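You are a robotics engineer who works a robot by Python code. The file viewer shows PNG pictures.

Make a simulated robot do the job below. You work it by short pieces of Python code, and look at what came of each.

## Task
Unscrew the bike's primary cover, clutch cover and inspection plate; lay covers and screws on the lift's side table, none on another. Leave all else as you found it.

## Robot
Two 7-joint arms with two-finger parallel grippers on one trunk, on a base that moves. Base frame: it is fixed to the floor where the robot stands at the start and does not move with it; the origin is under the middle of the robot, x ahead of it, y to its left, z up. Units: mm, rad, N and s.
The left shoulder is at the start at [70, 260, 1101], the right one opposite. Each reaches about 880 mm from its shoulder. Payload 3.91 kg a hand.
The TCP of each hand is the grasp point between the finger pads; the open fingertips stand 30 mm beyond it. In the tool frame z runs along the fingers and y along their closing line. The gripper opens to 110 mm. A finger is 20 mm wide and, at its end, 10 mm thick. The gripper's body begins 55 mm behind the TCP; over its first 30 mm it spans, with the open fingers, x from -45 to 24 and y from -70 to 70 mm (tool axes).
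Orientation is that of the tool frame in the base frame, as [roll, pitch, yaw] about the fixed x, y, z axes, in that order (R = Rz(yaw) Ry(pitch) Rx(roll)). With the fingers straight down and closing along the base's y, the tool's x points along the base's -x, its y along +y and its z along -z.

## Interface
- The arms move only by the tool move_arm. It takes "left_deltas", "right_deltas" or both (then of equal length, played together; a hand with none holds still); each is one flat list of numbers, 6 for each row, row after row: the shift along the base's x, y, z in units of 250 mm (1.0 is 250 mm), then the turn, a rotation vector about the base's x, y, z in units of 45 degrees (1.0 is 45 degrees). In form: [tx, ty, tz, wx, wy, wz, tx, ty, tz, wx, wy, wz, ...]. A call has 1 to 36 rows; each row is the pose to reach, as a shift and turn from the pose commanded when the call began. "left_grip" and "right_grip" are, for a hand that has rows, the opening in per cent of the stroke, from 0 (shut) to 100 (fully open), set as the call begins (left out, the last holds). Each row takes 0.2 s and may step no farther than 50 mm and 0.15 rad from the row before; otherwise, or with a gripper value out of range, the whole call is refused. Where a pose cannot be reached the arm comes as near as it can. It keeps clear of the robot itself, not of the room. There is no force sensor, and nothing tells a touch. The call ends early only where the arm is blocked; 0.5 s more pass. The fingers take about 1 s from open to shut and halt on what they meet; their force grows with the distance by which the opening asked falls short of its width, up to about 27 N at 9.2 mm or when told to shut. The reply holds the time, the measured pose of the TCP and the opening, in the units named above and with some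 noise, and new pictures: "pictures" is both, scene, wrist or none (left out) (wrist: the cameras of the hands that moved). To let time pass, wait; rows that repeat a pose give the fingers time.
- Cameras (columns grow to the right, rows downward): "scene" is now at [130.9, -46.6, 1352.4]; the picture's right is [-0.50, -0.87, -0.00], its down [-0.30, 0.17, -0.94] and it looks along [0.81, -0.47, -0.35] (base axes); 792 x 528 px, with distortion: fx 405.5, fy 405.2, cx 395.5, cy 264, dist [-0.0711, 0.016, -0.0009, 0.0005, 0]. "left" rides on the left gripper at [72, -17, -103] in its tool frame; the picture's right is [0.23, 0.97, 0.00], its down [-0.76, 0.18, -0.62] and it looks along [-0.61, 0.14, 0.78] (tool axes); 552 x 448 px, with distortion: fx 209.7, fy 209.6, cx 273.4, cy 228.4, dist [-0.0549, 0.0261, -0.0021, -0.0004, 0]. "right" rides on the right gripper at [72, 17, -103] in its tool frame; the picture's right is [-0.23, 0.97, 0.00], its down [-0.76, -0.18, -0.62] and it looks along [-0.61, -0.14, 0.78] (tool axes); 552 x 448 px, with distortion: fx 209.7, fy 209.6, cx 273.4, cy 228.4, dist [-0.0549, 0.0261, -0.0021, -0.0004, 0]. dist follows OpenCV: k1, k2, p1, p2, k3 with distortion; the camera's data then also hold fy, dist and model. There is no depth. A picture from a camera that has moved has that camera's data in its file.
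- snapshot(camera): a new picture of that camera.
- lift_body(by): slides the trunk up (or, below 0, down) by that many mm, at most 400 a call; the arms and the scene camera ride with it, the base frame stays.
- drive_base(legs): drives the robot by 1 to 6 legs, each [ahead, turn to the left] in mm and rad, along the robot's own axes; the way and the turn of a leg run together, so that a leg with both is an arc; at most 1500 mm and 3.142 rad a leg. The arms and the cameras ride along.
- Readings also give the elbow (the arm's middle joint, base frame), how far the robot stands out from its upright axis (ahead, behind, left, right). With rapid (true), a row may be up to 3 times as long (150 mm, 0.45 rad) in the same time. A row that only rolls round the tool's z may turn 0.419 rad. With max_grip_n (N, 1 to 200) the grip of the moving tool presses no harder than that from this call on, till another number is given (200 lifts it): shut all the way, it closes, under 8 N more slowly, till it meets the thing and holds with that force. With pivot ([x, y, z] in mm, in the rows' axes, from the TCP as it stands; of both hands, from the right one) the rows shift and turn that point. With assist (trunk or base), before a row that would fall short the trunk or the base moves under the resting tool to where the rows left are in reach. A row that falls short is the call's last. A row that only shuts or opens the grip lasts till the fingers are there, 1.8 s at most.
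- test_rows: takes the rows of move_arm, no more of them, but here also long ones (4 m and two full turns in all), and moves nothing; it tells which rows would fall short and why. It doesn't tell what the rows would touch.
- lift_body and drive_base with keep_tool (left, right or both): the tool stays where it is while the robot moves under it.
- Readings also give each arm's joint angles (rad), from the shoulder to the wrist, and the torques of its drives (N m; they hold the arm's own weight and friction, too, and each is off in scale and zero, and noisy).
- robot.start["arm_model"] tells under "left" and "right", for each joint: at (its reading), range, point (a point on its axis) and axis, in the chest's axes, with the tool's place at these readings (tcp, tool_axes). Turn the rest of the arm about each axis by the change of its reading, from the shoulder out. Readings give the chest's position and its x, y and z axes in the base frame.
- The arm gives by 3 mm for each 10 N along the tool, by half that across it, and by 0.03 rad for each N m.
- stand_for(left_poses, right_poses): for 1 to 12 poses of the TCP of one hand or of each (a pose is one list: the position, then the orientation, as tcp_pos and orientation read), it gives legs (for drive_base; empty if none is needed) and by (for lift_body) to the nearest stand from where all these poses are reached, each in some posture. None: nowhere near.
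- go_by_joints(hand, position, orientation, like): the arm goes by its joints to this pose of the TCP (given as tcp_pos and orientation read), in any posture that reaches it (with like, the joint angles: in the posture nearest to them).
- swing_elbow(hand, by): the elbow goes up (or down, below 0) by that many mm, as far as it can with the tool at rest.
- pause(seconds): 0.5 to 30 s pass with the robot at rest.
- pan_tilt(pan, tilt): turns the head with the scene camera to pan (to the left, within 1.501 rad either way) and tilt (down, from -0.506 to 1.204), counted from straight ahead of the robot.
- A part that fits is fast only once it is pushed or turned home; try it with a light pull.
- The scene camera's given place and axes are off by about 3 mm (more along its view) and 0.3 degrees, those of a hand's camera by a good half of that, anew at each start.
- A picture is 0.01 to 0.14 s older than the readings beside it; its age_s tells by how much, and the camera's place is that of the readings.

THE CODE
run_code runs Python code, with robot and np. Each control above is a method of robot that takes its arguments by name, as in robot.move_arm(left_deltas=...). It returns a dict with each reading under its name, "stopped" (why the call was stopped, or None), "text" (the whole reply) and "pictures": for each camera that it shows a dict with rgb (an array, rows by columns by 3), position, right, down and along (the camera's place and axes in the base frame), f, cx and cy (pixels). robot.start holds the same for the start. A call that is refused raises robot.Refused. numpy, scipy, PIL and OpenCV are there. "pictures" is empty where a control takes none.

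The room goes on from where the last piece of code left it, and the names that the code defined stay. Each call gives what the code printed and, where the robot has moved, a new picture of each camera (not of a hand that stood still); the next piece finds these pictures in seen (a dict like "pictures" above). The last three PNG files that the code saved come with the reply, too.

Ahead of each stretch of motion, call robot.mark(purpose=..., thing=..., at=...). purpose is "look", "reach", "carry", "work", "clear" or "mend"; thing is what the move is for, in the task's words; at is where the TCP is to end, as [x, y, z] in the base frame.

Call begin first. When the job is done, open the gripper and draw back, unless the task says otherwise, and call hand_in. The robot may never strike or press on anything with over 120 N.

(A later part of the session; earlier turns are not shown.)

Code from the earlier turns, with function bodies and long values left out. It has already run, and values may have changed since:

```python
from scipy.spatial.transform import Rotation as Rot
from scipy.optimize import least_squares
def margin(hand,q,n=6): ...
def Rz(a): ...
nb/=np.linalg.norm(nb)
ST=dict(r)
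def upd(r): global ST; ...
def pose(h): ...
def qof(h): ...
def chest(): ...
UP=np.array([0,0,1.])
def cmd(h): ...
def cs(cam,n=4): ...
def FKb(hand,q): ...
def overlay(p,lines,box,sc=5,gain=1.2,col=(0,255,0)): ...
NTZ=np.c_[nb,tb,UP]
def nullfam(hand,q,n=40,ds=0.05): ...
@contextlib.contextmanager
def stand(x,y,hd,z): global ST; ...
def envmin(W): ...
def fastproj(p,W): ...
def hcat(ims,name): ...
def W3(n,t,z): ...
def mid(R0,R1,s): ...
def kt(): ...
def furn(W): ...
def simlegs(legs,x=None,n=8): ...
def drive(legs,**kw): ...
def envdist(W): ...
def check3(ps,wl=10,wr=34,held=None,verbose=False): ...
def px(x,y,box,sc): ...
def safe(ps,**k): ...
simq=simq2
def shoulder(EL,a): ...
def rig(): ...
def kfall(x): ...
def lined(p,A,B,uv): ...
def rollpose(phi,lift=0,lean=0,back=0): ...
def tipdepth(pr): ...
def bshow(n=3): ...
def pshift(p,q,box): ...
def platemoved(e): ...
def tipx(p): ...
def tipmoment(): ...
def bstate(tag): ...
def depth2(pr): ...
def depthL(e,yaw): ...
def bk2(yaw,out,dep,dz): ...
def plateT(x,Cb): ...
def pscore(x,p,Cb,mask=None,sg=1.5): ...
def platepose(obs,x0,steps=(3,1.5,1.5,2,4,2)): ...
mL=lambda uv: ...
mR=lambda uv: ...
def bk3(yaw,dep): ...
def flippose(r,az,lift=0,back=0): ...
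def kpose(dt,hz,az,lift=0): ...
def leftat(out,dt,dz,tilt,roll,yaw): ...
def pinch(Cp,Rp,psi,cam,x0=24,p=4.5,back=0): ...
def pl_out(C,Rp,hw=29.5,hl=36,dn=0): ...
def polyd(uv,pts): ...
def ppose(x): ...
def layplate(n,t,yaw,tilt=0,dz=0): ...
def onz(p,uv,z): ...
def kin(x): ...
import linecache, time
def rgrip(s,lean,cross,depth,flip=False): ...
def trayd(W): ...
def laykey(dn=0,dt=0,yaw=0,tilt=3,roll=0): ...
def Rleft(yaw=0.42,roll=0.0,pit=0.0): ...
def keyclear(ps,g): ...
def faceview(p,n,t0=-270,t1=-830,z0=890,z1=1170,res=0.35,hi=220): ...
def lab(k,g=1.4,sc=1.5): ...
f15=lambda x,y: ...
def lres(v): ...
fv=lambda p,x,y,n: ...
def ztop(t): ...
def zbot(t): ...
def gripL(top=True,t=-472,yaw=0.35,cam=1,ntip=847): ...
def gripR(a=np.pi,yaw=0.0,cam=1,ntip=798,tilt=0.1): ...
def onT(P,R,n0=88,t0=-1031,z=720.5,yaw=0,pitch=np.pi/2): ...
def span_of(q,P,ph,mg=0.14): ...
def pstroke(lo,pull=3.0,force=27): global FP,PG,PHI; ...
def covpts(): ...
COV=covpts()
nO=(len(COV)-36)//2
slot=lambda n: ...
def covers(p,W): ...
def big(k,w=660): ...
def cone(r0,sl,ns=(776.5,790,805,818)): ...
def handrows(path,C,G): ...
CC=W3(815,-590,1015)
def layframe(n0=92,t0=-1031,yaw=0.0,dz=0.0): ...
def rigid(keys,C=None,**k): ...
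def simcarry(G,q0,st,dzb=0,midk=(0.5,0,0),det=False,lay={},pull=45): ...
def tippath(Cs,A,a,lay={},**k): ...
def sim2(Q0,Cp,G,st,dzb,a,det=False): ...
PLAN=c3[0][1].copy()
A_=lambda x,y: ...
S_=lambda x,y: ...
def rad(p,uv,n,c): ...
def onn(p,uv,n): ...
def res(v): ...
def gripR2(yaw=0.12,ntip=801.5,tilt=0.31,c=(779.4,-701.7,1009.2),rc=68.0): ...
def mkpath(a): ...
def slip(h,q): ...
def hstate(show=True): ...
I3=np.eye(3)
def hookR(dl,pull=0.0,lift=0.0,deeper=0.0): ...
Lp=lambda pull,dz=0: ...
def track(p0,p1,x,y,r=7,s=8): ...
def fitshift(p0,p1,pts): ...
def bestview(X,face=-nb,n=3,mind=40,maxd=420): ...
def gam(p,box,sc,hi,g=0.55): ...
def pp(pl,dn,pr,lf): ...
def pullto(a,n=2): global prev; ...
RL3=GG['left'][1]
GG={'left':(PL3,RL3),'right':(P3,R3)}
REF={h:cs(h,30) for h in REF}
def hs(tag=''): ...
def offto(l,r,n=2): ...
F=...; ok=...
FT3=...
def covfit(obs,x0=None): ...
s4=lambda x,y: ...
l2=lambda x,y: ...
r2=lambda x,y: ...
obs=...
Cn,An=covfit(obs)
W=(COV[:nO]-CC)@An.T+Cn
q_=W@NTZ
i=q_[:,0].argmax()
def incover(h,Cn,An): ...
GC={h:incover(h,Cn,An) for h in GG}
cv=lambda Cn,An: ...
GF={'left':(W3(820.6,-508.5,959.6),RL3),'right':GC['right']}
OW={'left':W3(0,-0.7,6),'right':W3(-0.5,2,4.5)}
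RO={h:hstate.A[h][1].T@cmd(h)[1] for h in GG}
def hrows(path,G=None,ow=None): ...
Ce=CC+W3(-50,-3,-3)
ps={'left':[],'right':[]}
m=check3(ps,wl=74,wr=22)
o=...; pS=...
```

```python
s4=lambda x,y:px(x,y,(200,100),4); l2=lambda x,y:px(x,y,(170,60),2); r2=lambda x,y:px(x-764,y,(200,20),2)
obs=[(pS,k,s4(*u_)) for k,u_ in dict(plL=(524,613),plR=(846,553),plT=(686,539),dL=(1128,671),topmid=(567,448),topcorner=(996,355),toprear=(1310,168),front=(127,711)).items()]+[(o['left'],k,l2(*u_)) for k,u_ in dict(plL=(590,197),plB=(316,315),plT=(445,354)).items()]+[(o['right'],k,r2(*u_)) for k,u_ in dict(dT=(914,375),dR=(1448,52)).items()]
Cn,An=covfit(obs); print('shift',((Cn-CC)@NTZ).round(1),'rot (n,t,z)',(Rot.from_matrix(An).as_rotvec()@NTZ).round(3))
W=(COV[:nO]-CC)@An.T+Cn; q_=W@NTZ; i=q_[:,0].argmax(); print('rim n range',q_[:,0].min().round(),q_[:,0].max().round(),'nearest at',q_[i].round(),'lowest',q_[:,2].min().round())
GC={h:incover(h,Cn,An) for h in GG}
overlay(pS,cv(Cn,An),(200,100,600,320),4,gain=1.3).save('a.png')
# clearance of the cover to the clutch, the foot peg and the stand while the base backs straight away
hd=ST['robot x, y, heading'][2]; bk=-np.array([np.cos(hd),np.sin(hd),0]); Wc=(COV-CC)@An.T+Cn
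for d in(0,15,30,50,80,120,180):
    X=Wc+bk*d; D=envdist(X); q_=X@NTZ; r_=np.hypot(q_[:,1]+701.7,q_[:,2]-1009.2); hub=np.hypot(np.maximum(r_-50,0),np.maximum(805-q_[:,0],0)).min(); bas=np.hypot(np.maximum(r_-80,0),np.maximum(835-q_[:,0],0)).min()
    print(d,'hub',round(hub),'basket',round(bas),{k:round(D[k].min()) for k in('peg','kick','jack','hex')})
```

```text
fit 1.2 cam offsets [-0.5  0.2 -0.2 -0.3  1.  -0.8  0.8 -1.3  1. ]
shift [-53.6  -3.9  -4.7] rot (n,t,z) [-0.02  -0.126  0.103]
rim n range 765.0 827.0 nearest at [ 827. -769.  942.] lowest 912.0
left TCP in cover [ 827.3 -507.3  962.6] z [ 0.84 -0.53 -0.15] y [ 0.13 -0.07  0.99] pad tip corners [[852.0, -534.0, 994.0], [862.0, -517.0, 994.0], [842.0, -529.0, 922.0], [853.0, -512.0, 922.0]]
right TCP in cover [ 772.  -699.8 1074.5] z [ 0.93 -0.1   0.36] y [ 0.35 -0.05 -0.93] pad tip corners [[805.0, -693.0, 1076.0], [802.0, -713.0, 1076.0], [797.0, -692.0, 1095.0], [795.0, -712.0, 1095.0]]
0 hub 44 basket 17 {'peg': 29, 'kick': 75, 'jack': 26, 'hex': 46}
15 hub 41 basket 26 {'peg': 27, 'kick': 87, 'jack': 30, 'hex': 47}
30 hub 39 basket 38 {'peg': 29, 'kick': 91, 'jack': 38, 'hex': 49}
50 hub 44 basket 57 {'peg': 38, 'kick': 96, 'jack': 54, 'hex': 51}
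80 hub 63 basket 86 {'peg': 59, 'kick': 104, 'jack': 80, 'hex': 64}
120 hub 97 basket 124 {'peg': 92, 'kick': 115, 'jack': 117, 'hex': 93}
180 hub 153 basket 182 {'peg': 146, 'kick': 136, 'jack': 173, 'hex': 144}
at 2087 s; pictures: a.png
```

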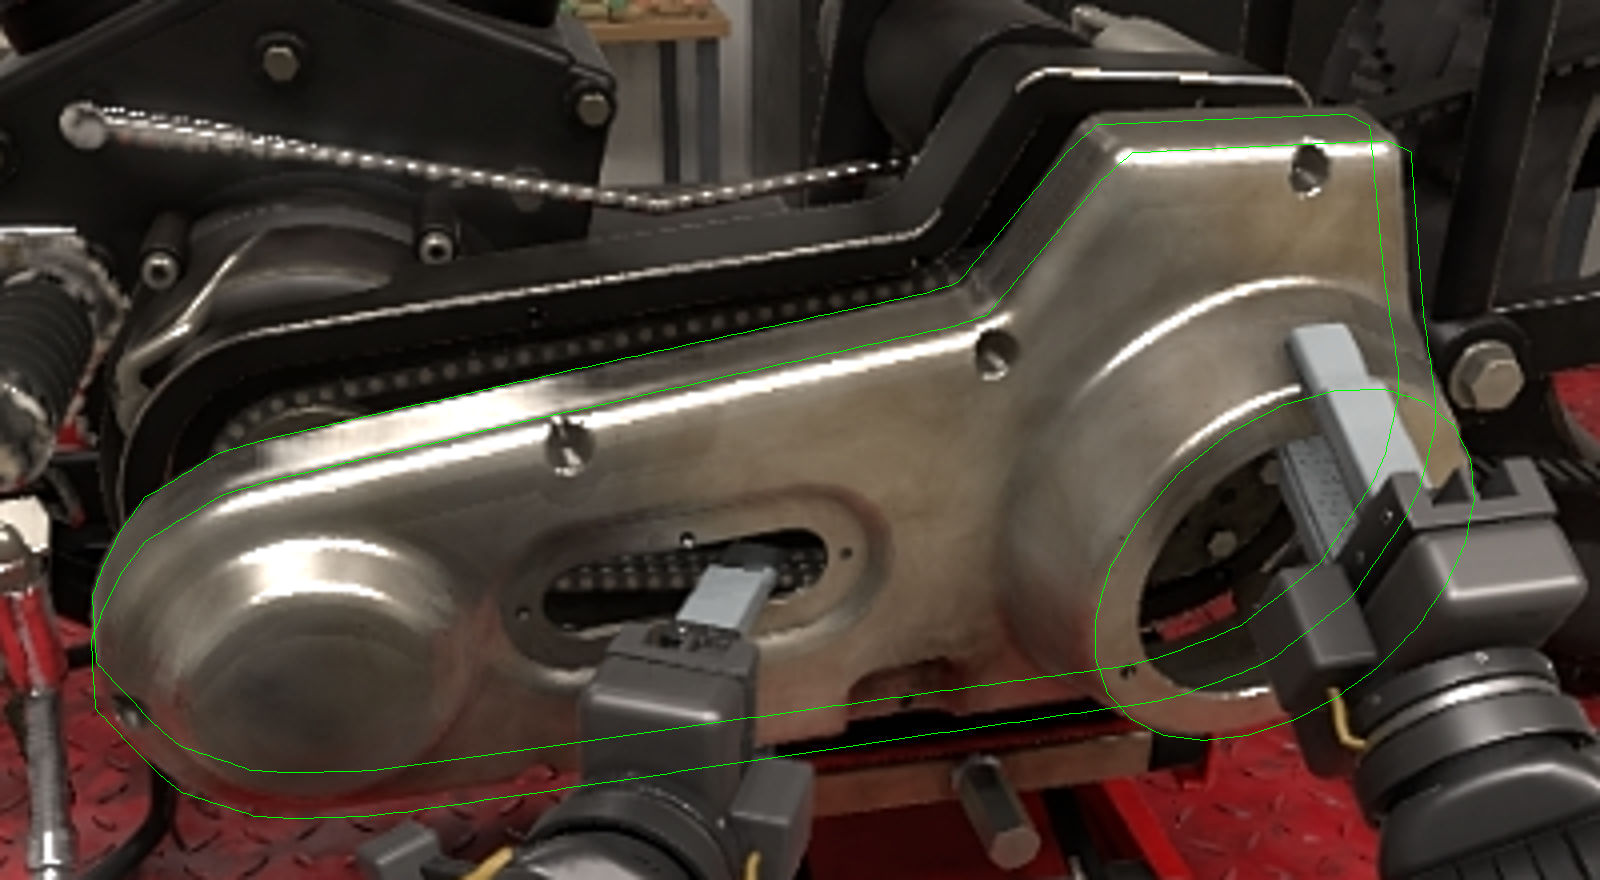

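```python
GF=dict(GC); OW={h:cmd(h)[0]-hstate.A[h][0] for h in GG}; RO={h:hstate.A[h][1].T@cmd(h)[1] for h in GG}; REF=dict(o); print({h:(OW[h]@NTZ).round(1) for h in GG})
def elbowup(h,q,dz):
    z0=FKb(h,q)[2][3][2]; F=[f for f in nullfam(h,q,n=12,ds=0.15)]; return min(F,key=lambda f:abs(FKb(h,f)[2][3][2]-z0-dz))
def phases(Cs,As,hd,a,lay={},**k):
    Ce,Ae=layframe(**lay); f=Rz(hd)[:,0]; l=Rz(hd)[:,1]; K1=(Cs+f*a[0]+l*a[1]+UP*a[2],mid(As,Ae,a[3])); K2=(Ce+UP*a[4]+nb*a[5],mid(As,Ae,a[6]))
    return rigid([(Cs,As),K1],**k),rigid([K1,K2,(Ce+UP*45,Ae),(Ce+UP*8,Ae)],**k)
def sim3(st,dzb,a,sw,det=False):
    x0=np.array(ST['robot x, y, heading']); z0=chest()[0][2]; b=W3(st[0],st[1],0); hd=st[2]+0.0971; Ry=Rz(hd-x0[2]); Cs=Ry@(Cn-[x0[0],x0[1],0])+b+UP*dzb; q0={h:qof(h) for h in GG}
    with stand(b[0],b[1],hd,z0+dzb):
        p1,p2=phases(Cs,Ry@An,hd,a,step=50,rstep=0.15); r1=handrows(p1,CC,GF); r2=handrows(p2,CC,GF); Q1={h:simq(h,r1[h],q0[h],sub=2,mg=-1) for h in GG}; qs={h:Q1[h][-1] for h in GG}
        if sw>30: qs['left']=elbowup('left',qs['left'],sw)
        Q={h:np.r_[Q1[h][1:],[qs[h]],simq(h,r2[h],qs[h],sub=2,mg=-1)] for h in GG}
        err=max(np.linalg.norm(FKb(h,Q[h][-1])[0]-r2[h][-1][0]) for h in GG); ez=min(furn(FKb(h,q)[2][3:5]).min()-70 for h in GG for q in list(Q[h][::3])+[Q[h][-1]]); low=min(((COV-CC)@A_.T+p)[:,2].min() for p,A_ in p1+p2[:-3])
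    if det: return Q
    return tuple(float(v) for v in(*[round(min(margin(h,q,7) for q in Q[h]),2) for h in('left','right')],round(min(abs(abs(q[5])-1.57) for h in GG for q in Q[h]),2),round(err),round(ez),round(low),len(p1)+len(p2)))
lo=np.array([-430,-1000,-0.7,0, 40,-80,-90,0.0,60,-30,0.5, 0]); hi=np.array([-300,-700,0.0,90, 170,60,40,0.35,150,100,0.9, 260]); rng=np.random.default_rng(1); c3=[]; t0=time.time()
while time.time()-t0<75:
    if not c3: a=np.r_[PLAN[:11],200]
    elif time.time()-t0<20: a=rng.uniform(lo,hi)
    else: top=sorted(c3,key=lambda x:-x[0])[:4]; a=np.clip(top[rng.integers(len(top))][1]+rng.normal(0,0.08,12)*(hi-lo),lo,hi)
    if a[3]<25: a[3]=0
    if furn(W3(a[0],a[1],300))[0]<365: continue
    r=sim3(a[:3],a[3],a[4:11],a[11])
    c3.append((round(min(r[0],0.35)*100+min(r[1],0.35)*100+min(r[2],0.35)*100-r[3]*5+min(r[4],100)*0.3+min(r[5]-775,0)-(3 if a[3] else 0)+a[1]*0.01-r[6]*0.3-(3 if a[11]>30 else 0),1),a.round(2),r))
c3.sort(key=lambda x:-x[0]); print(len(c3)); [print(x) for x in c3[:3]]; PLAN=c3[0][1]; Q=sim3(PLAN[:3],PLAN[3],PLAN[4:11],PLAN[11],det=True); print(Q['left'][::3].round(2),Q['right'][::3].round(2))
tgt=np.r_[W3(PLAN[0],PLAN[1],0)[:2],PLAN[2]+0.0971]
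mk=lambda v:[[-v[0],0],[90,v[1]],[v[2],0],[110,v[3]]]
s=least_squares(lambda v:np.r_[(simlegs(mk(v),n=16)[-1]-tgt)*[1,1,300],(v[0]-600)*0.02],[600,-1.1,400,0.9]); legs=mk(s.x); print(np.round(legs,2).tolist())
Pl_,Rl_,_=FKb('left',qof('left')); held=((COV-CC)@An.T+Cn-Pl_)@Rl_; X=simlegs(legs); print([((np.r_[x[:2],0]@NTZ)[:2].round().tolist(),round(x[2]-0.097,2)) for x in X[::8]], 'base to table', min(furn(np.r_[x[:2],300])[0] for x in X).round())
```

```text
{'left': array([-1.1, -1.1,  4.9]), 'right': array([-2.6,  3.7,  6.1])}
483
(np.float64(117.8), array([-311.18, -700.  ,   -0.42,   82.4 ,  135.44,   -7.58,   10.21,    0.18,   95.2 ,    2.51,    0.88,  246.75]), (0.39, 0.37, 0.46, 0.0, 178.0, 803.0, 14.0))
(np.float64(117.8), array([-320.77, -700.  ,   -0.31,   90.  ,  124.53,   -2.97,   19.82,    0.19,  100.92,   30.33,    0.88,  236.84]), (0.37, 0.35, 0.43, 0.0, 178.0, 810.0, 14.0))
(np.float64(117.8), array([-315.33, -703.38,   -0.32,   90.  ,  122.24,  -19.  ,    9.22,    0.19,   89.23,   28.81,    0.87,  252.  ]), (0.39, 0.37, 0.43, 0.0, 177.0, 795.0, 14.0))
[[ 1.06  0.25 -1.    1.66  0.03 -1.11 -0.56]
 [ 1.67  0.25 -1.72  1.5  -0.63 -0.83  0.87]
 [ 1.54  0.2  -1.55  1.57 -0.99 -0.71  1.26]
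 [ 1.4   0.15 -1.47  1.58 -1.08 -0.49  1.49]
 [ 1.23  0.14 -1.44  1.42 -1.02 -0.24  1.47]] [[ 1.5   0.59 -1.66  1.64  0.57 -0.71 -0.4 ]
 [ 1.57  0.58 -1.58  1.52  0.09 -0.66 -0.12]
 [ 1.61  0.63 -1.53  1.59 -0.52 -0.62  0.19]
 [ 1.62  0.57 -1.57  1.49 -0.94 -0.43  0.36]
 [ 1.54  0.39 -1.67  1.13 -1.1  -0.2   0.27]]
[[-600.0, 0.0], [90.0, -1.24], [305.32, 0.0], [110.0, 1.08]]
[([133.0, -396.0], np.float64(-0.25)), ([-447.0, -245.0], np.float64(-0.25)), ([-393.0, -310.0], np.float64(-1.5)), ([-371.0, -614.0], np.float64(-1.5)), ([-311.0, -700.0], np.float64(-0.42))] base to table 339.0
at 2087 s; pictures: none, as the robot has not moved
```

```python
from PIL import Image
o={c:robot.snapshot(camera=c) for c in ('scene','left','right')}
for c in o: Image.fromarray(o[c]['pictures'][c]['rgb']).save(f'now_{c}.png')
print(o['scene']['text'])
```

```text
taken
at 2087 s; pictures: now_scene.png, now_left.png, now_right.png
```

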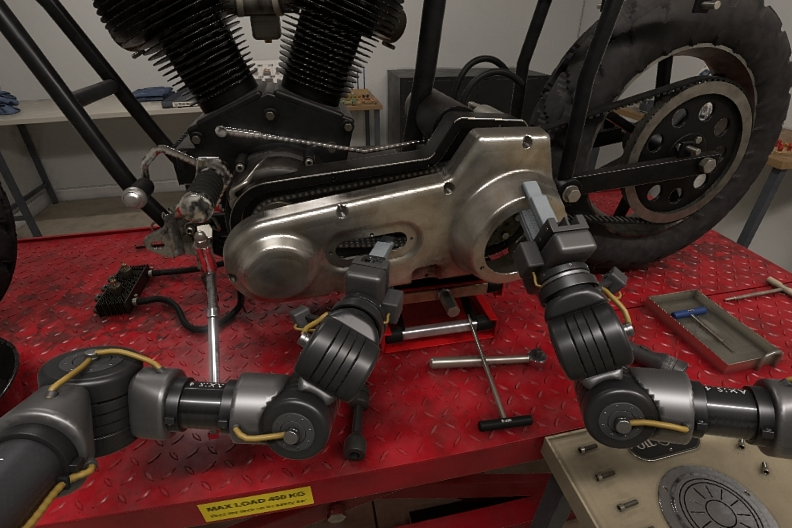

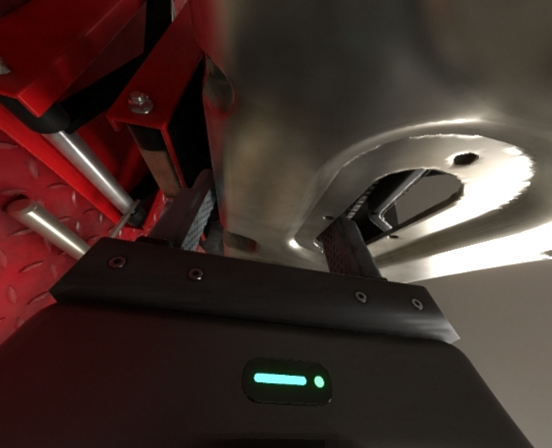

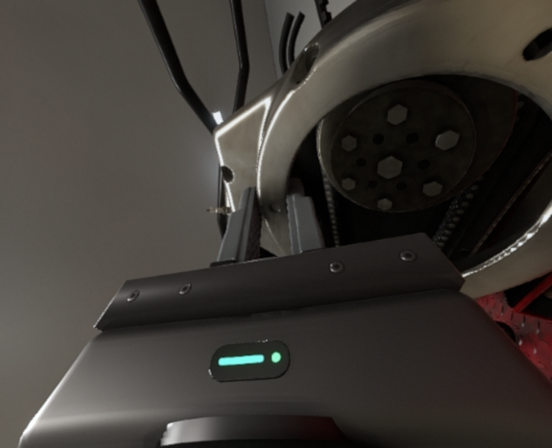

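```python
PATCH={'left':[(465,158,16),(328,217,12),(420,180,30)],'right':[(275,207,12),(228,173,14),(535,45,4)]}
PATCH['right']=[(275,207,12),(228,173,14),(305,62,18)]
REF={h:cs(h,8) for h in('left','right')}
hstate()
x0=np.array(ST['robot x, y, heading']); X=simlegs(legs,n=10)
pts={'cov':(COV-CC)@An.T+Cn,**{h:FKb(h,qof(h))[2][2:] for h in('left','right')}}
for x in X[::2]:
    Ry=Rz(x[2]-x0[2]); T=lambda P:(P-[x0[0],x0[1],0])@Ry.T+[x[0],x[1],0]
    c=T(pts['cov'])@NTZ
    print((np.r_[x[:2],0]@NTZ)[:2].round(),round(x[2]-0.097,2),'cov n',c[:,0].min().round(),c[:,0].max().round(),'t',c[:,1].min().round(),c[:,1].max().round(),'z',c[:,2].min().round(),'env',envmin(T(pts['cov'])).min().round(),'furn',furn(T(pts['cov'])).min().round(),[furn(T(pts[h])).min().round() for h in('left','right')])
print(ST['text'])
```

```text
l TCP [ 771.7 -511.1  957.7] lag [ 1.1  1.1 -4.9] F [ 0.9 -6.7 10.5] w 72.4 slip [(0.0, 0.0, 0.99), (0.0, 0.0, 0.99), (0.0, 0.0, 0.98)]
  r TCP [ 722.6 -706.8 1066.9] lag [ 2.6 -3.7 -6.1] F [-8.5  4.7  4.3] w 20.3 slip [(0.25, 0.0, 0.93), (0.0, 0.0, 1.0), (0.0, 0.0, 0.97)]
[ 133. -396.] -0.25 cov n 723.0 827.0 t -800.0 -294.0 z 909.0 env -8.0 furn 164.0 [np.float64(155.0), np.float64(186.0)]
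[  17. -366.] -0.25 cov n 607.0 711.0 t -770.0 -264.0 z 909.0 env 54.0 furn 164.0 [np.float64(200.0), np.float64(190.0)]
[ -99. -335.] -0.25 cov n 491.0 595.0 t -740.0 -233.0 z 909.0 env 155.0 furn 167.0 [np.float64(276.0), np.float64(197.0)]
[-215. -305.] -0.25 cov n 375.0 479.0 t -710.0 -203.0 z 909.0 env 181.0 furn 209.0 [np.float64(367.0), np.float64(209.0)]
[-331. -275.] -0.25 cov n 259.0 362.0 t -680.0 -173.0 z 909.0 env 181.0 furn 221.0 [np.float64(466.0), np.float64(225.0)]
[-447. -245.] -0.25 cov n 142.0 246.0 t -649.0 -143.0 z 909.0 env 181.0 furn 237.0 [np.float64(492.0), np.float64(276.0)]
[-431. -252.] -0.5 cov n 61.0 214.0 t -811.0 -306.0 z 909.0 env 181.0 furn 185.0 [np.float64(381.0), np.float64(288.0)]
[-416. -262.] -0.75 cov n -68.0 192.0 t -944.0 -467.0 z 909.0 env 181.0 furn 188.0 [np.float64(298.0), np.float64(354.0)]
[-405. -276.] -1.0 cov n -222.0 132.0 t -1039.0 -618.0 z 909.0 env 181.0 furn 199.0 [np.float64(270.0), np.float64(438.0)]
[-397. -292.] -1.25 cov n -393.0 35.0 t -1089.0 -751.0 z 909.0 env 181.0 furn 220.0 [np.float64(258.0), np.float64(546.0)]
[-393. -310.] -1.5 cov n -568.0 -92.0 t -1092.0 -849.0 z 909.0 env 181.0 furn 290.0 [np.float64(218.0), np.float64(667.0)]
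[-389. -371.] -1.5 cov n -563.0 -88.0 t -1153.0 -910.0 z 909.0 env 181.0 furn 287.0 [np.float64(213.0), np.float64(663.0)]
[-385. -432.] -1.5 cov n -559.0 -84.0 t -1214.0 -971.0 z 909.0 env 181.0 furn 284.0 [np.float64(212.0), np.float64(659.0)]
[-380. -492.] -1.5 cov n -554.0 -79.0 t -1275.0 -1032.0 z 909.0 env 181.0 furn 281.0 [np.float64(210.0), np.float64(654.0)]
[-376. -553.] -1.5 cov n -550.0 -75.0 t -1336.0 -1093.0 z 909.0 env 181.0 furn 278.0 [np.float64(209.0), np.float64(650.0)]
[-371. -614.] -1.5 cov n -546.0 -70.0 t -1397.0 -1154.0 z 909.0 env 181.0 furn 275.0 [np.float64(208.0), np.float64(646.0)]
[-367. -636.] -1.28 cov n -387.0 49.0 t -1434.0 -1109.0 z 909.0 env 181.0 furn 216.0 [np.float64(200.0), np.float64(537.0)]
[-359. -656.] -1.07 cov n -223.0 153.0 t -1433.0 -1032.0 z 909.0 env 181.0 furn 197.0 [np.float64(200.0), np.float64(431.0)]
[-346. -674.] -0.85 cov n -62.0 238.0 t -1394.0 -936.0 z 909.0 env 181.0 furn 186.0 [np.float64(177.0), np.float64(342.0)]
[-330. -689.] -0.64 cov n 89.0 299.0 t -1319.0 -825.0 z 909.0 env 181.0 furn 183.0 [np.float64(174.0), np.float64(251.0)]
[-311. -700.] -0.42 cov n 221.0 338.0 t -1210.0 -703.0 z 909.0 env 181.0 furn 183.0 [np.float64(174.0), np.float64(195.0)]
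time: 2087.3
left_tcp_pos: [818.7, -434.6, 956.7]
left_orientation: [1.602, -0.038, 1.217]
left_gripper_width: 72.4
left_joint angles: [1.229, 0.34, -1.649, 1.915, 1.103, -1.18, -1.108]
left_joint torques: [28.24, -4.51, 10.16, 5.07, 0.98, 3.77, -0.18]
left_elbow: [633.8, -92.8, 927.7]
right_tcp_pos: [788.6, -632.7, 1065.3]
right_orientation: [-1.081, -0.023, -1.483]
right_gripper_width: 20.3
right_joint angles: [1.293, 0.599, -1.679, 1.955, 1.199, -0.642, -1.014]
right_joint torques: [26.31, -1.36, 11.21, 5.13, 1.95, 2.6, 0.26]
right_elbow: [484.5, -884.4, 961.9]
left joints allow a turn about the tool's z of: [5.236, -4.014]
right joints allow a turn about the tool's z of: [4.189, -1.92]
trunk travel left (down, up): [-565.0, 375.0]
robot x, y, heading: [171.0, -381.0, -0.157]
stands out: [687.0, 284.0, 416.0, 515.0]
chest position: [172.4, -382.7, 1052.9]
chest axes: [[0.9883, -0.1527, -0.0029], [0.1527, 0.9883, 0.0002], [0.0028, -0.0006, 1.0]]
head pan, tilt: [0.051, 0.55]
at 2087 s; pictures: none, as the robot has not moved
```

```python
Ce,Ae=layframe()
robot.mark(purpose='carry',thing='primary cover',at=[float(v) for v in (Ce+Ae@(GF['right'][0]-CC))])
def ride(x0,x1,C,A):
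    Ry=Rz(x1[2]-x0[2]); return Ry@(C-[x0[0],x0[1],0])+[x1[0],x1[1],0],Ry@A,Ry
def cdrive(lg):
    global Cn,An,OW
    x0=np.array(ST['robot x, y, heading']); r=drive(lg); x1=np.array(ST['robot x, y, heading'])
    Cn,An,Ry=ride(x0,x1,Cn,An); OW={h:Ry@OW[h] for h in OW}; return r
r=cdrive([[-600,0]])
hstate()
```

```text
base [-456. -245.] -0.151
left t 2090.6 pos [ 220.7 -342.1  957.5] err [ 4.5 -4.4 -5.1] rot err [ 0.006  0.015 -0.002] w 72.4 q [ 1.23  0.34 -1.65  1.92  1.11 -1.18 -1.11]
right t 2090.6 pos [ 188.7 -540.1 1067.2] err [ 3.2 -7.3 -5.8] rot err [-0.012  0.004 -0.008] w 20.3 q [ 1.29  0.6  -1.68  1.96  1.2  -0.64 -1.02]
  l TCP [ 184.7 -360.5  958.6] lag [ 2.3 -3.4 -4. ] F [ 2.9 -7.5 11. ] w 72.4 slip [(0.0, 0.0, 0.93), (-0.25, 0.0, 0.66), (0.25, 0.0, 0.58)]
  r TCP [ 135.4 -555.8 1068.1] lag [ 2.5 -7.5 -4.9] F [-6.3  3.5  3.6] w 20.3 slip [(0.0, -0.25, 0.8), (-0.5, 0.0, 0.82), (-0.5, 0.75, 0.49)]
at 2091 s; pictures: scene, right, left
```

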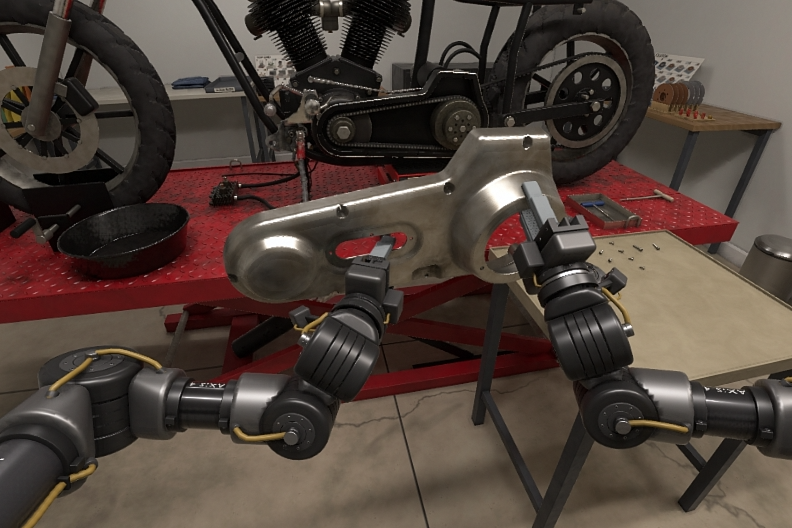

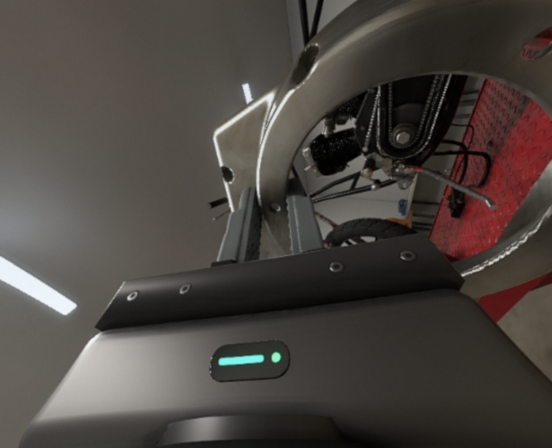

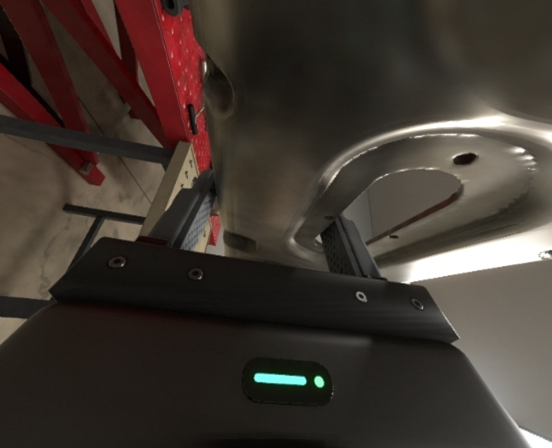

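```python
robot.mark(purpose='look',thing='way to the side table',at=[float(v) for v in pose('right')[0]])
r=upd(robot.pan_tilt(pan=-1.25,tilt=0.55))
p=cs('scene',4)
x0=np.array(ST['robot x, y, heading'])
def tolegs(x0,goal,a1=90,a3=110):
    def res(v):
        x=simlegs([[a1,v[0]],[v[1],0],[a3,v[2]]],x0,n=30)[-1]; return np.r_[x[:2]-goal[:2],(x[2]-goal[2])*500]
    s=least_squares(res,[-1.24,305,1.08]); return [[a1,s.x[0]],[s.x[1],0],[a3,s.x[2]]]
goal=np.r_[W3(PLAN[0],PLAN[1],0)[:2],PLAN[2]+0.0971]
legs=tolegs(x0,goal); print(legs)
X=simlegs(legs,n=10)
L=[]
cov=(COV-CC)@An.T+Cn
tr=lambda P:[ (P-[x0[0],x0[1],0])@Rz(x[2]-x0[2]).T+[x[0],x[1],0] for x in X]
for P in (cov[np.argmax((cov@NTZ)[:,1]*-1)],cov[np.argmax((cov@NTZ)[:,1])],np.array(ST['right_elbow'])):
    L.append([v*[1,1,0] for v in tr(P)])
L.append([np.r_[x[:2],0] for x in X])
L2=[]
for l in L:
    l=[v for v in l if (v-np.array(p['position']))@np.array(p['along'])>500]
    if len(l)>1: L2.append(l)
overlay(p,L2,(0,0,792,528),sc=2,gain=1.3).save('way.png')
```

```text
[[90, np.float64(-1.2274730465880006)], [np.float64(305.74190395141477), 0], [110, np.float64(1.0555730465879996)]]
at 2092 s; pictures: scene, left, way.png
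```

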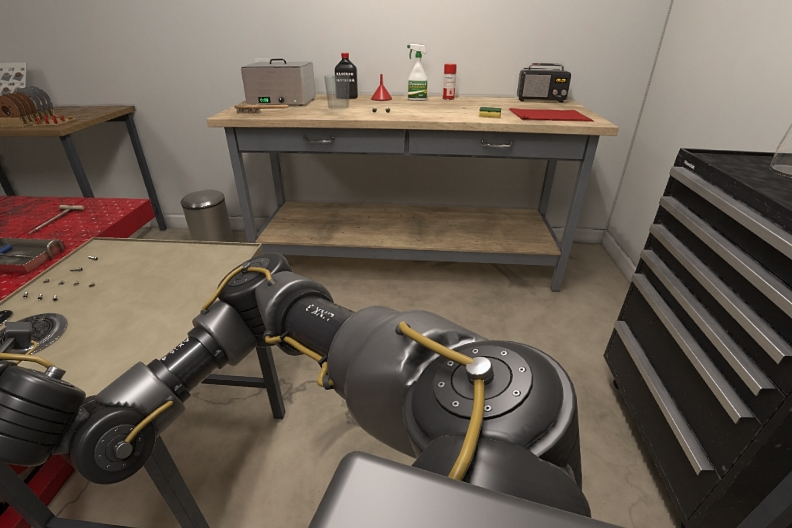

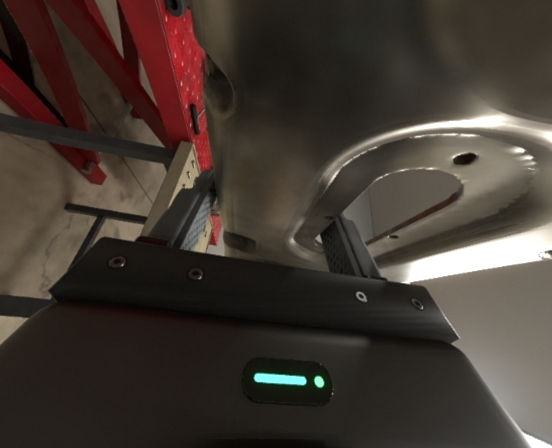

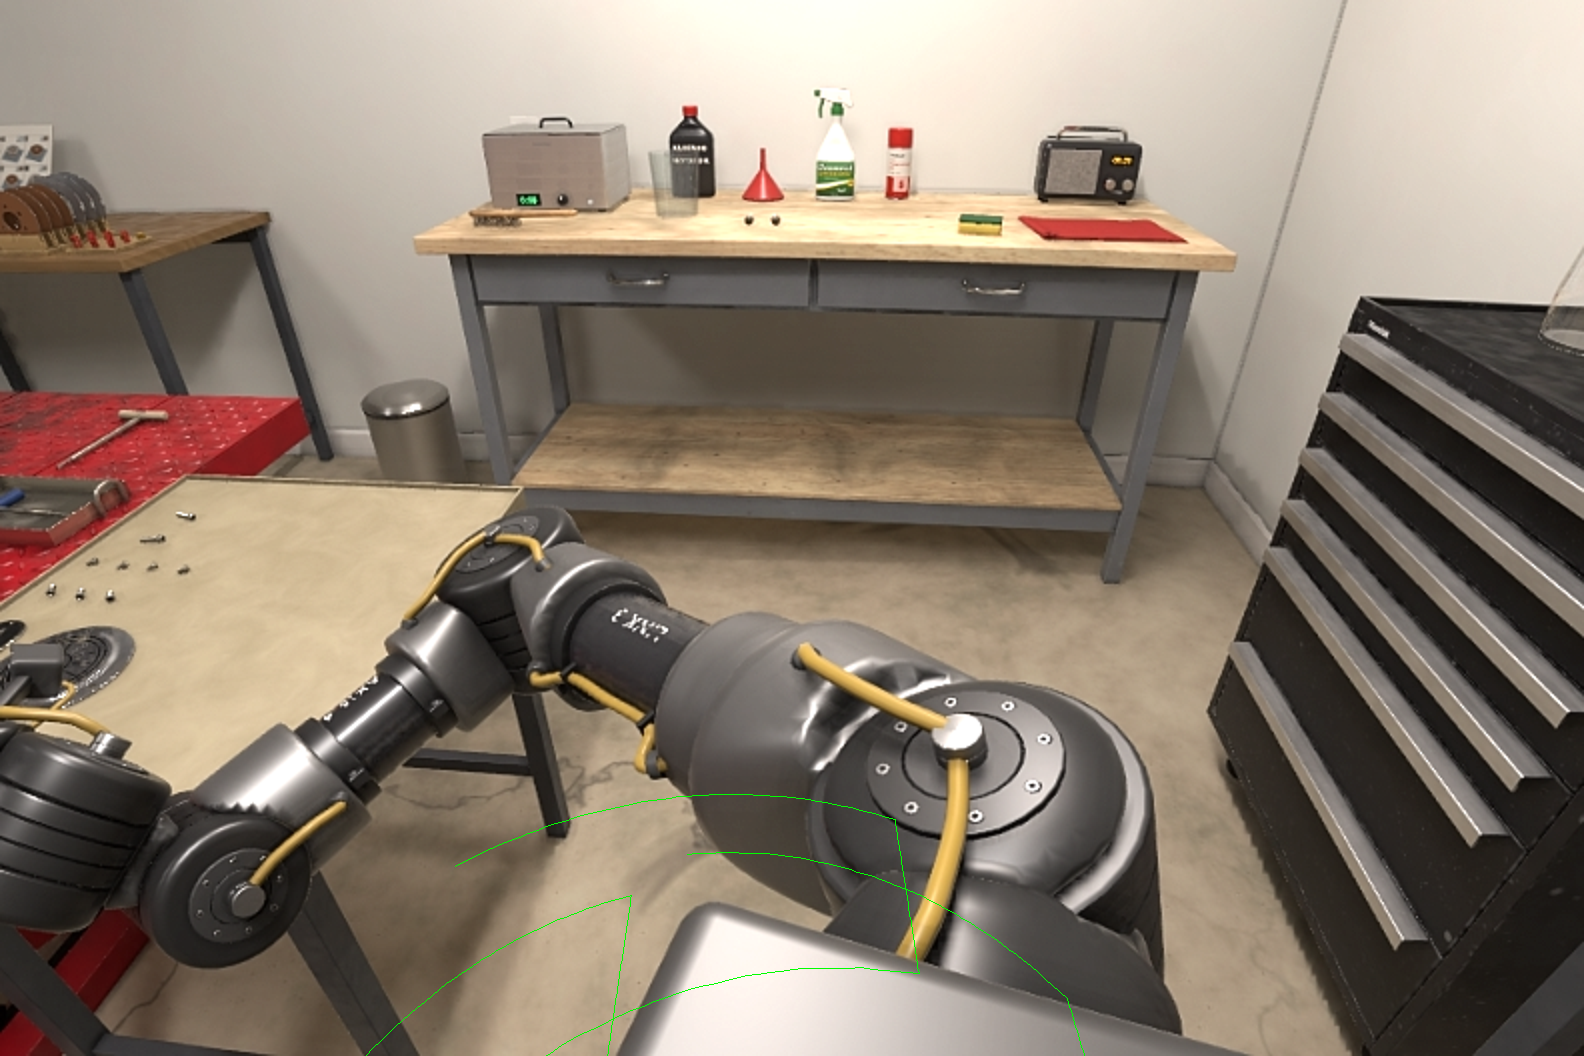

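```python
print(onz(p,(612,392),0).round(),onz(p,(700,525),0).round(),onz(p,(278,417),0).round())
e=np.array(tr(np.array(ST['right_elbow'])))@NTZ; print('elbow n min',e[:,0].min().round(),e[np.argmin(e[:,0])].round())
if e[:,0].min()-90>-1000:
    robot.mark(purpose='carry',thing='primary cover',at=[float(v) for v in (Ce+Ae@(GF['right'][0]-CC))])
    r=upd(robot.pan_tilt(pan=0.1,tilt=0.85))
    r=cdrive(legs)
    hstate()
```

```text
[-1197. -1499.     0.] [-1281.  -983.     0.] [  113. -1292.     0.]
elbow n min -814.0 [-814. -740.  958.]
base [-310. -695.] -0.327
left t 2102.5 pos [ 386.7 -886.6  953.2] err [-0.2 -3.7 -9.4] rot err [ 0.007  0.023 -0.   ] w 72.4 q [ 1.22  0.34 -1.64  1.92  1.1  -1.18 -1.11]
right t 2102.5 pos [  323.  -1076.7  1063.4] err [ 0.4 -7.1 -9.6] rot err [-0.016  0.013 -0.006] w 20.2 q [ 1.29  0.6  -1.67  1.96  1.2  -0.64 -1.02]
  l TCP [ 298.1 -919.6  956. ] lag [-1.3 -3.4 -6.6] F [ 2.3 -4.8  9.3] w 72.4 slip [(-0.25, 0.0, 0.84), (0.0, 0.25, 0.69), (0.5, -0.25, 0.44)]
  r TCP [  214.4 -1101.8  1065.4] lag [-2.9 -6.  -7.6] F [-8.4  1.2  4.1] w 20.2 slip [(0.0, -0.25, 0.84), (0.0, 0.0, 0.84), (0.25, 0.0, 0.4)]
at 2102 s; pictures: scene, right, left
```

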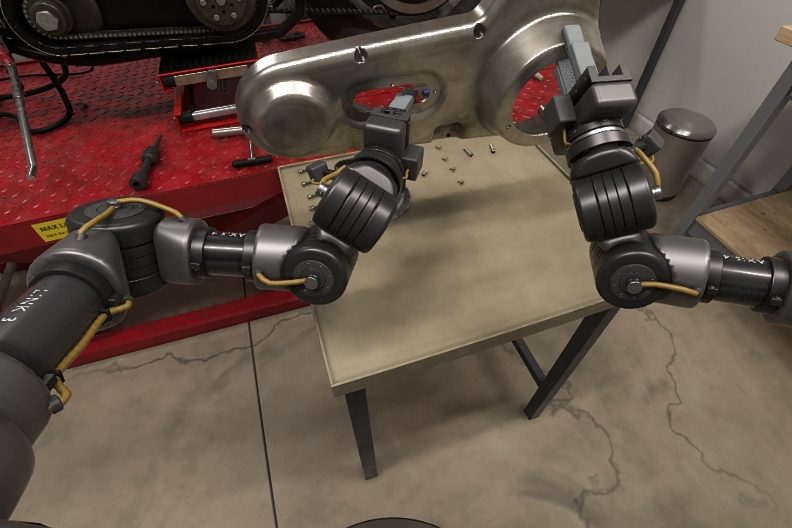

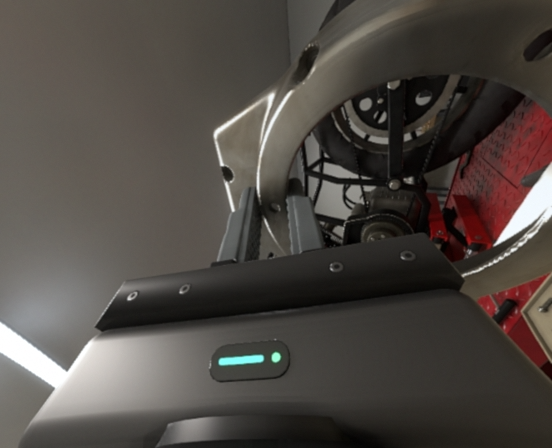

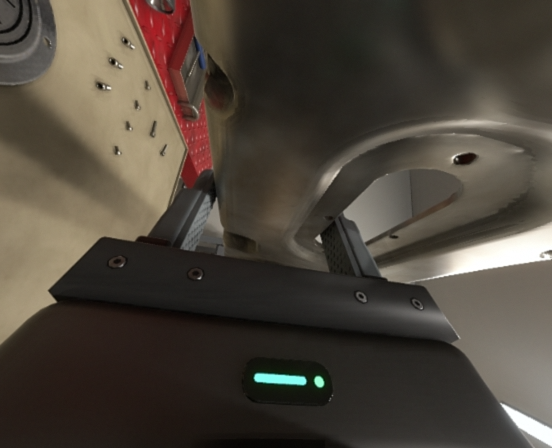

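```python
p=cs('scene',8)
tab=[W3(60,-735,726),W3(598,-735,726),W3(598,-1327,726),W3(60,-1327,726),W3(60,-735,726)]
overlay(p,[tab]+cv(Ce,Ae)+cv(Cn,An),(200,0,700,440),sc=3,gain=1.3).save('tab.png')
print([onz(p,uv,726).round() for uv in((331,386),(277,167),(607,301))])
print(ST['text'])
c=((COV-CC)@Ae.T+Ce)@NTZ; print(c.min(0).round(),c.max(0).round())
print(PLAN[4:11],{h:(OW[h]@NTZ).round(1) for h in OW},{h:np.round(RO[h],3) for h in RO})
```

```text
[array([  64., -736.,  726.]), array([ 599., -736.,  726.]), array([   59., -1195.,   726.])]
time: 2102.5
left_tcp_pos: [386.7, -886.6, 953.2]
left_orientation: [1.605, -0.031, 1.044]
left_gripper_width: 72.4
left_joint angles: [1.222, 0.339, -1.644, 1.915, 1.103, -1.18, -1.107]
left_joint torques: [27.16, -2.53, 10.41, 3.84, 1.27, 2.81, -0.18]
left_elbow: [262.7, -515.7, 923.7]
right_tcp_pos: [323.0, -1076.7, 1063.4]
right_orientation: [-1.088, -0.026, -1.658]
right_gripper_width: 20.2
right_joint angles: [1.288, 0.6, -1.674, 1.958, 1.196, -0.644, -1.023]
right_joint torques: [26.77, 1.25, 11.59, 3.27, 2.89, 2.73, -0.01]
right_elbow: [-24.2, -1272.4, 959.6]
trunk travel left (down, up): [-563.0, 377.0]
robot x, y, heading: [-241.2, -722.1, -0.327]
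stands out: [686.0, 284.0, 416.0, 515.0]
chest position: [-241.0, -724.6, 1054.0]
chest axes: [[0.9473, -0.3205, -0.0028], [0.3205, 0.9473, -0.0003], [0.0027, -0.0006, 1.0]]
head pan, tilt: [0.098, 0.852]
[   96. -1284.   720.] [ 340. -777.  797.]
[135.44  -7.58  10.21   0.18  95.2    2.51   0.88] {'left': array([-1.3, -0.9,  4.9]), 'right': array([-1.9,  4.1,  6.1])} {'left': array([[ 1.   ,  0.001,  0.002],
       [-0.001,  1.   ,  0.02 ],
       [-0.002, -0.02 ,  1.   ]]), 'right': array([[ 1.   , -0.011,  0.007],
       [ 0.011,  1.   , -0.005],
       [-0.007,  0.005,  1.   ]])}
at 2102 s; pictures: tab.png
```

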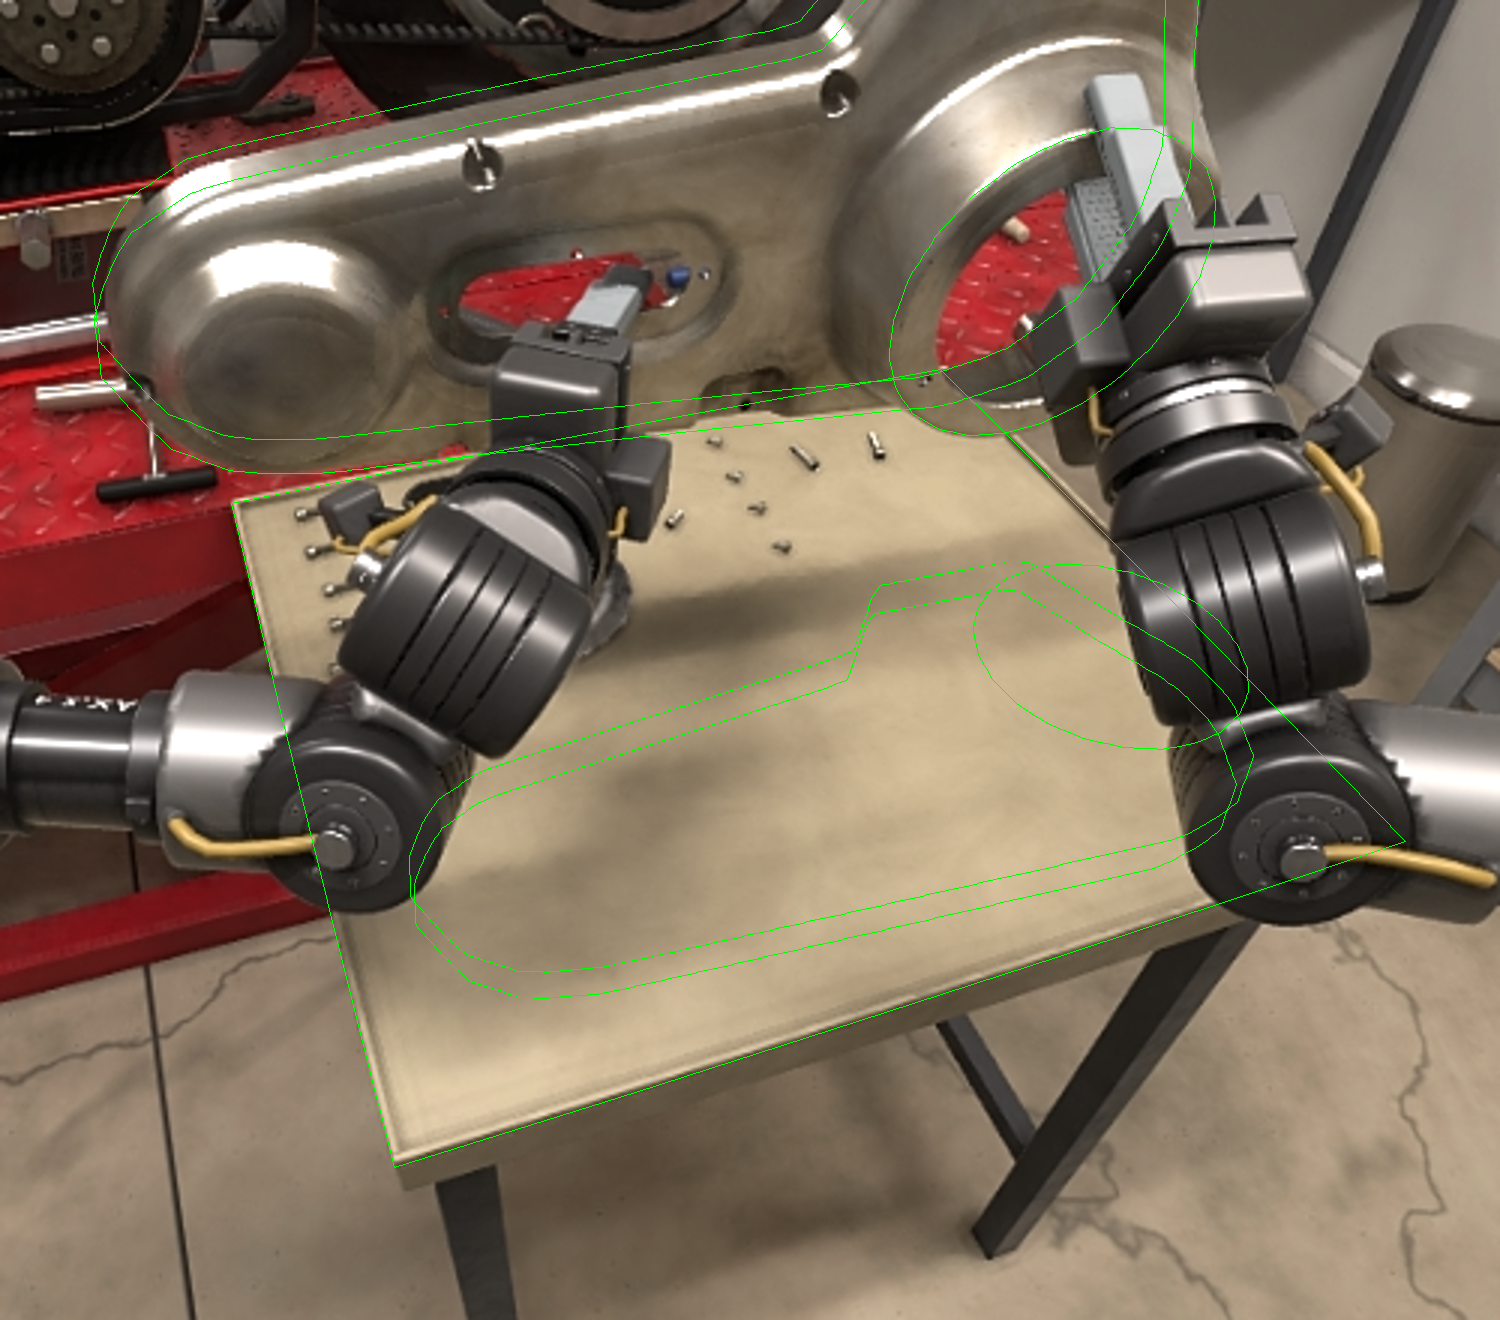

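```python
LAY=dict(n0=106,t0=-1031)
Ce,Ae=layframe(**LAY)
hd=ST['robot x, y, heading'][2]
for h in GF: print(h,((Ce+Ae@(GF[h][0]-CC))@NTZ).round(),'z',((Ae@GF[h][1])[:,2]@NTZ).round(2),'y',((Ae@GF[h][1])[:,1]@NTZ).round(2),'start mismatch',((hrows([(Cn,An)])[h][0][0]-cmd(h)[0])@NTZ).round(1),Rot.from_matrix(hrows([(Cn,An)])[h][0][1]@cmd(h)[1].T).as_rotvec().round(3))
def sim4(dzb,a,sw,lay):
    x=ST['robot x, y, heading']; z0=chest()[0][2]; q0={h:qof(h) for h in GG}
    with stand(x[0],x[1],x[2],z0+dzb):
        p1,p2=phases(Cn+UP*dzb,An,x[2],a,lay=lay,step=50,rstep=0.15); r1=handrows(p1,CC,GF); r2=handrows(p2,CC,GF); Q1={h:simq(h,r1[h],q0[h],sub=2,mg=-1) for h in GG}; qs={h:Q1[h][-1] for h in GG}
        if sw>30: qs['left']=elbowup('left',qs['left'],sw)
        Q={h:np.r_[Q1[h][1:],[qs[h]],simq(h,r2[h],qs[h],sub=2,mg=-1)] for h in GG}
        for i in range(len(Q['left'])): print(i,*[(Q[h][i].round(2).tolist(),round(margin(h,Q[h][i],7),2),(FKb(h,Q[h][i])[2][3]@NTZ).round().tolist()) for h in GG])
sim4(82,PLAN[4:11],247,LAY)
```

```text
left [ 164. -992.  746.] z [-0.15 -0.53 -0.84] y [ 0.99 -0.07 -0.13] start mismatch [-0.  0.  0.] [ 0.01   0.017 -0.001]
right [  276. -1185.   801.] z [ 0.36 -0.1  -0.93] y [-0.93 -0.05 -0.35] start mismatch [0. 0. 0.] [-0.013  0.006  0.001]
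0 ([1.06, 0.26, -1.0, 1.66, 0.03, -1.11, -0.55], np.float64(0.66), [194.0, -559.0, 968.0]) ([1.49, 0.59, -1.65, 1.64, 0.57, -0.71, -0.41], np.float64(0.87), [-128.0, -1266.0, 1108.0])
1 ([1.06, 0.15, -0.81, 1.48, -0.19, -1.06, -0.51], np.float64(0.56), [186.0, -594.0, 972.0]) ([1.55, 0.54, -1.6, 1.45, 0.28, -0.62, -0.21], np.float64(0.94), [-111.0, -1253.0, 1128.0])
2 ([1.72, 0.26, -1.82, 1.46, -0.46, -0.83, 0.74], np.float64(0.66), [227.0, -576.0, 1184.0]) ([1.55, 0.54, -1.6, 1.45, 0.28, -0.62, -0.21], np.float64(0.94), [-111.0, -1253.0, 1128.0])
3 ([1.67, 0.26, -1.73, 1.5, -0.62, -0.82, 0.87], np.float64(0.66), [227.0, -580.0, 1170.0]) ([1.56, 0.58, -1.58, 1.51, 0.09, -0.65, -0.13], np.float64(0.98), [-123.0, -1263.0, 1134.0])
4 ([1.63, 0.24, -1.66, 1.52, -0.76, -0.79, 1.0], np.float64(0.64), [227.0, -586.0, 1156.0]) ([1.58, 0.6, -1.55, 1.55, -0.11, -0.66, -0.03], np.float64(0.96), [-131.0, -1269.0, 1139.0])
5 ([1.59, 0.22, -1.61, 1.54, -0.87, -0.75, 1.12], np.float64(0.59), [225.0, -593.0, 1142.0]) ([1.59, 0.61, -1.53, 1.56, -0.32, -0.65, 0.08], np.float64(0.95), [-135.0, -1271.0, 1144.0])
6 ([1.55, 0.2, -1.57, 1.55, -0.96, -0.69, 1.24], np.float64(0.51), [223.0, -600.0, 1128.0]) ([1.6, 0.61, -1.52, 1.56, -0.51, -0.61, 0.17], np.float64(0.96), [-134.0, -1271.0, 1148.0])
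7 ([1.51, 0.18, -1.53, 1.56, -1.02, -0.62, 1.33], np.float64(0.45), [220.0, -607.0, 1112.0]) ([1.61, 0.6, -1.52, 1.53, -0.68, -0.55, 0.25], np.float64(0.79), [-130.0, -1267.0, 1151.0])
8 ([1.46, 0.17, -1.51, 1.55, -1.05, -0.54, 1.4], np.float64(0.42), [217.0, -611.0, 1095.0]) ([1.61, 0.57, -1.54, 1.49, -0.81, -0.48, 0.3], np.float64(0.65), [-122.0, -1262.0, 1151.0])
9 ([1.41, 0.16, -1.48, 1.54, -1.06, -0.46, 1.46], np.float64(0.41), [213.0, -615.0, 1077.0]) ([1.61, 0.54, -1.56, 1.43, -0.93, -0.41, 0.32], np.float64(0.54), [-112.0, -1254.0, 1149.0])
10 ([1.35, 0.14, -1.46, 1.51, -1.06, -0.38, 1.49], np.float64(0.41), [209.0, -617.0, 1058.0]) ([1.6, 0.5, -1.59, 1.34, -1.01, -0.33, 0.32], np.float64(0.45), [-100.0, -1244.0, 1145.0])
11 ([1.3, 0.14, -1.45, 1.45, -1.04, -0.29, 1.48], np.float64(0.43), [204.0, -618.0, 1038.0]) ([1.57, 0.43, -1.63, 1.2, -1.07, -0.25, 0.28], np.float64(0.39), [-81.0, -1225.0, 1136.0])
12 ([1.25, 0.13, -1.45, 1.37, -1.0, -0.2, 1.44], np.float64(0.46), [197.0, -618.0, 1019.0]) ([1.54, 0.34, -1.67, 1.03, -1.09, -0.17, 0.21], np.float64(0.37), [-59.0, -1201.0, 1121.0])
13 ([1.19, 0.12, -1.47, 1.28, -0.95, -0.16, 1.37], np.float64(0.52), [189.0, -620.0, 999.0]) ([1.48, 0.29, -1.71, 0.9, -1.05, -0.14, 0.16], np.float64(0.41), [-48.0, -1183.0, 1099.0])
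at 2102 s; pictures: none, as the robot has not moved
```

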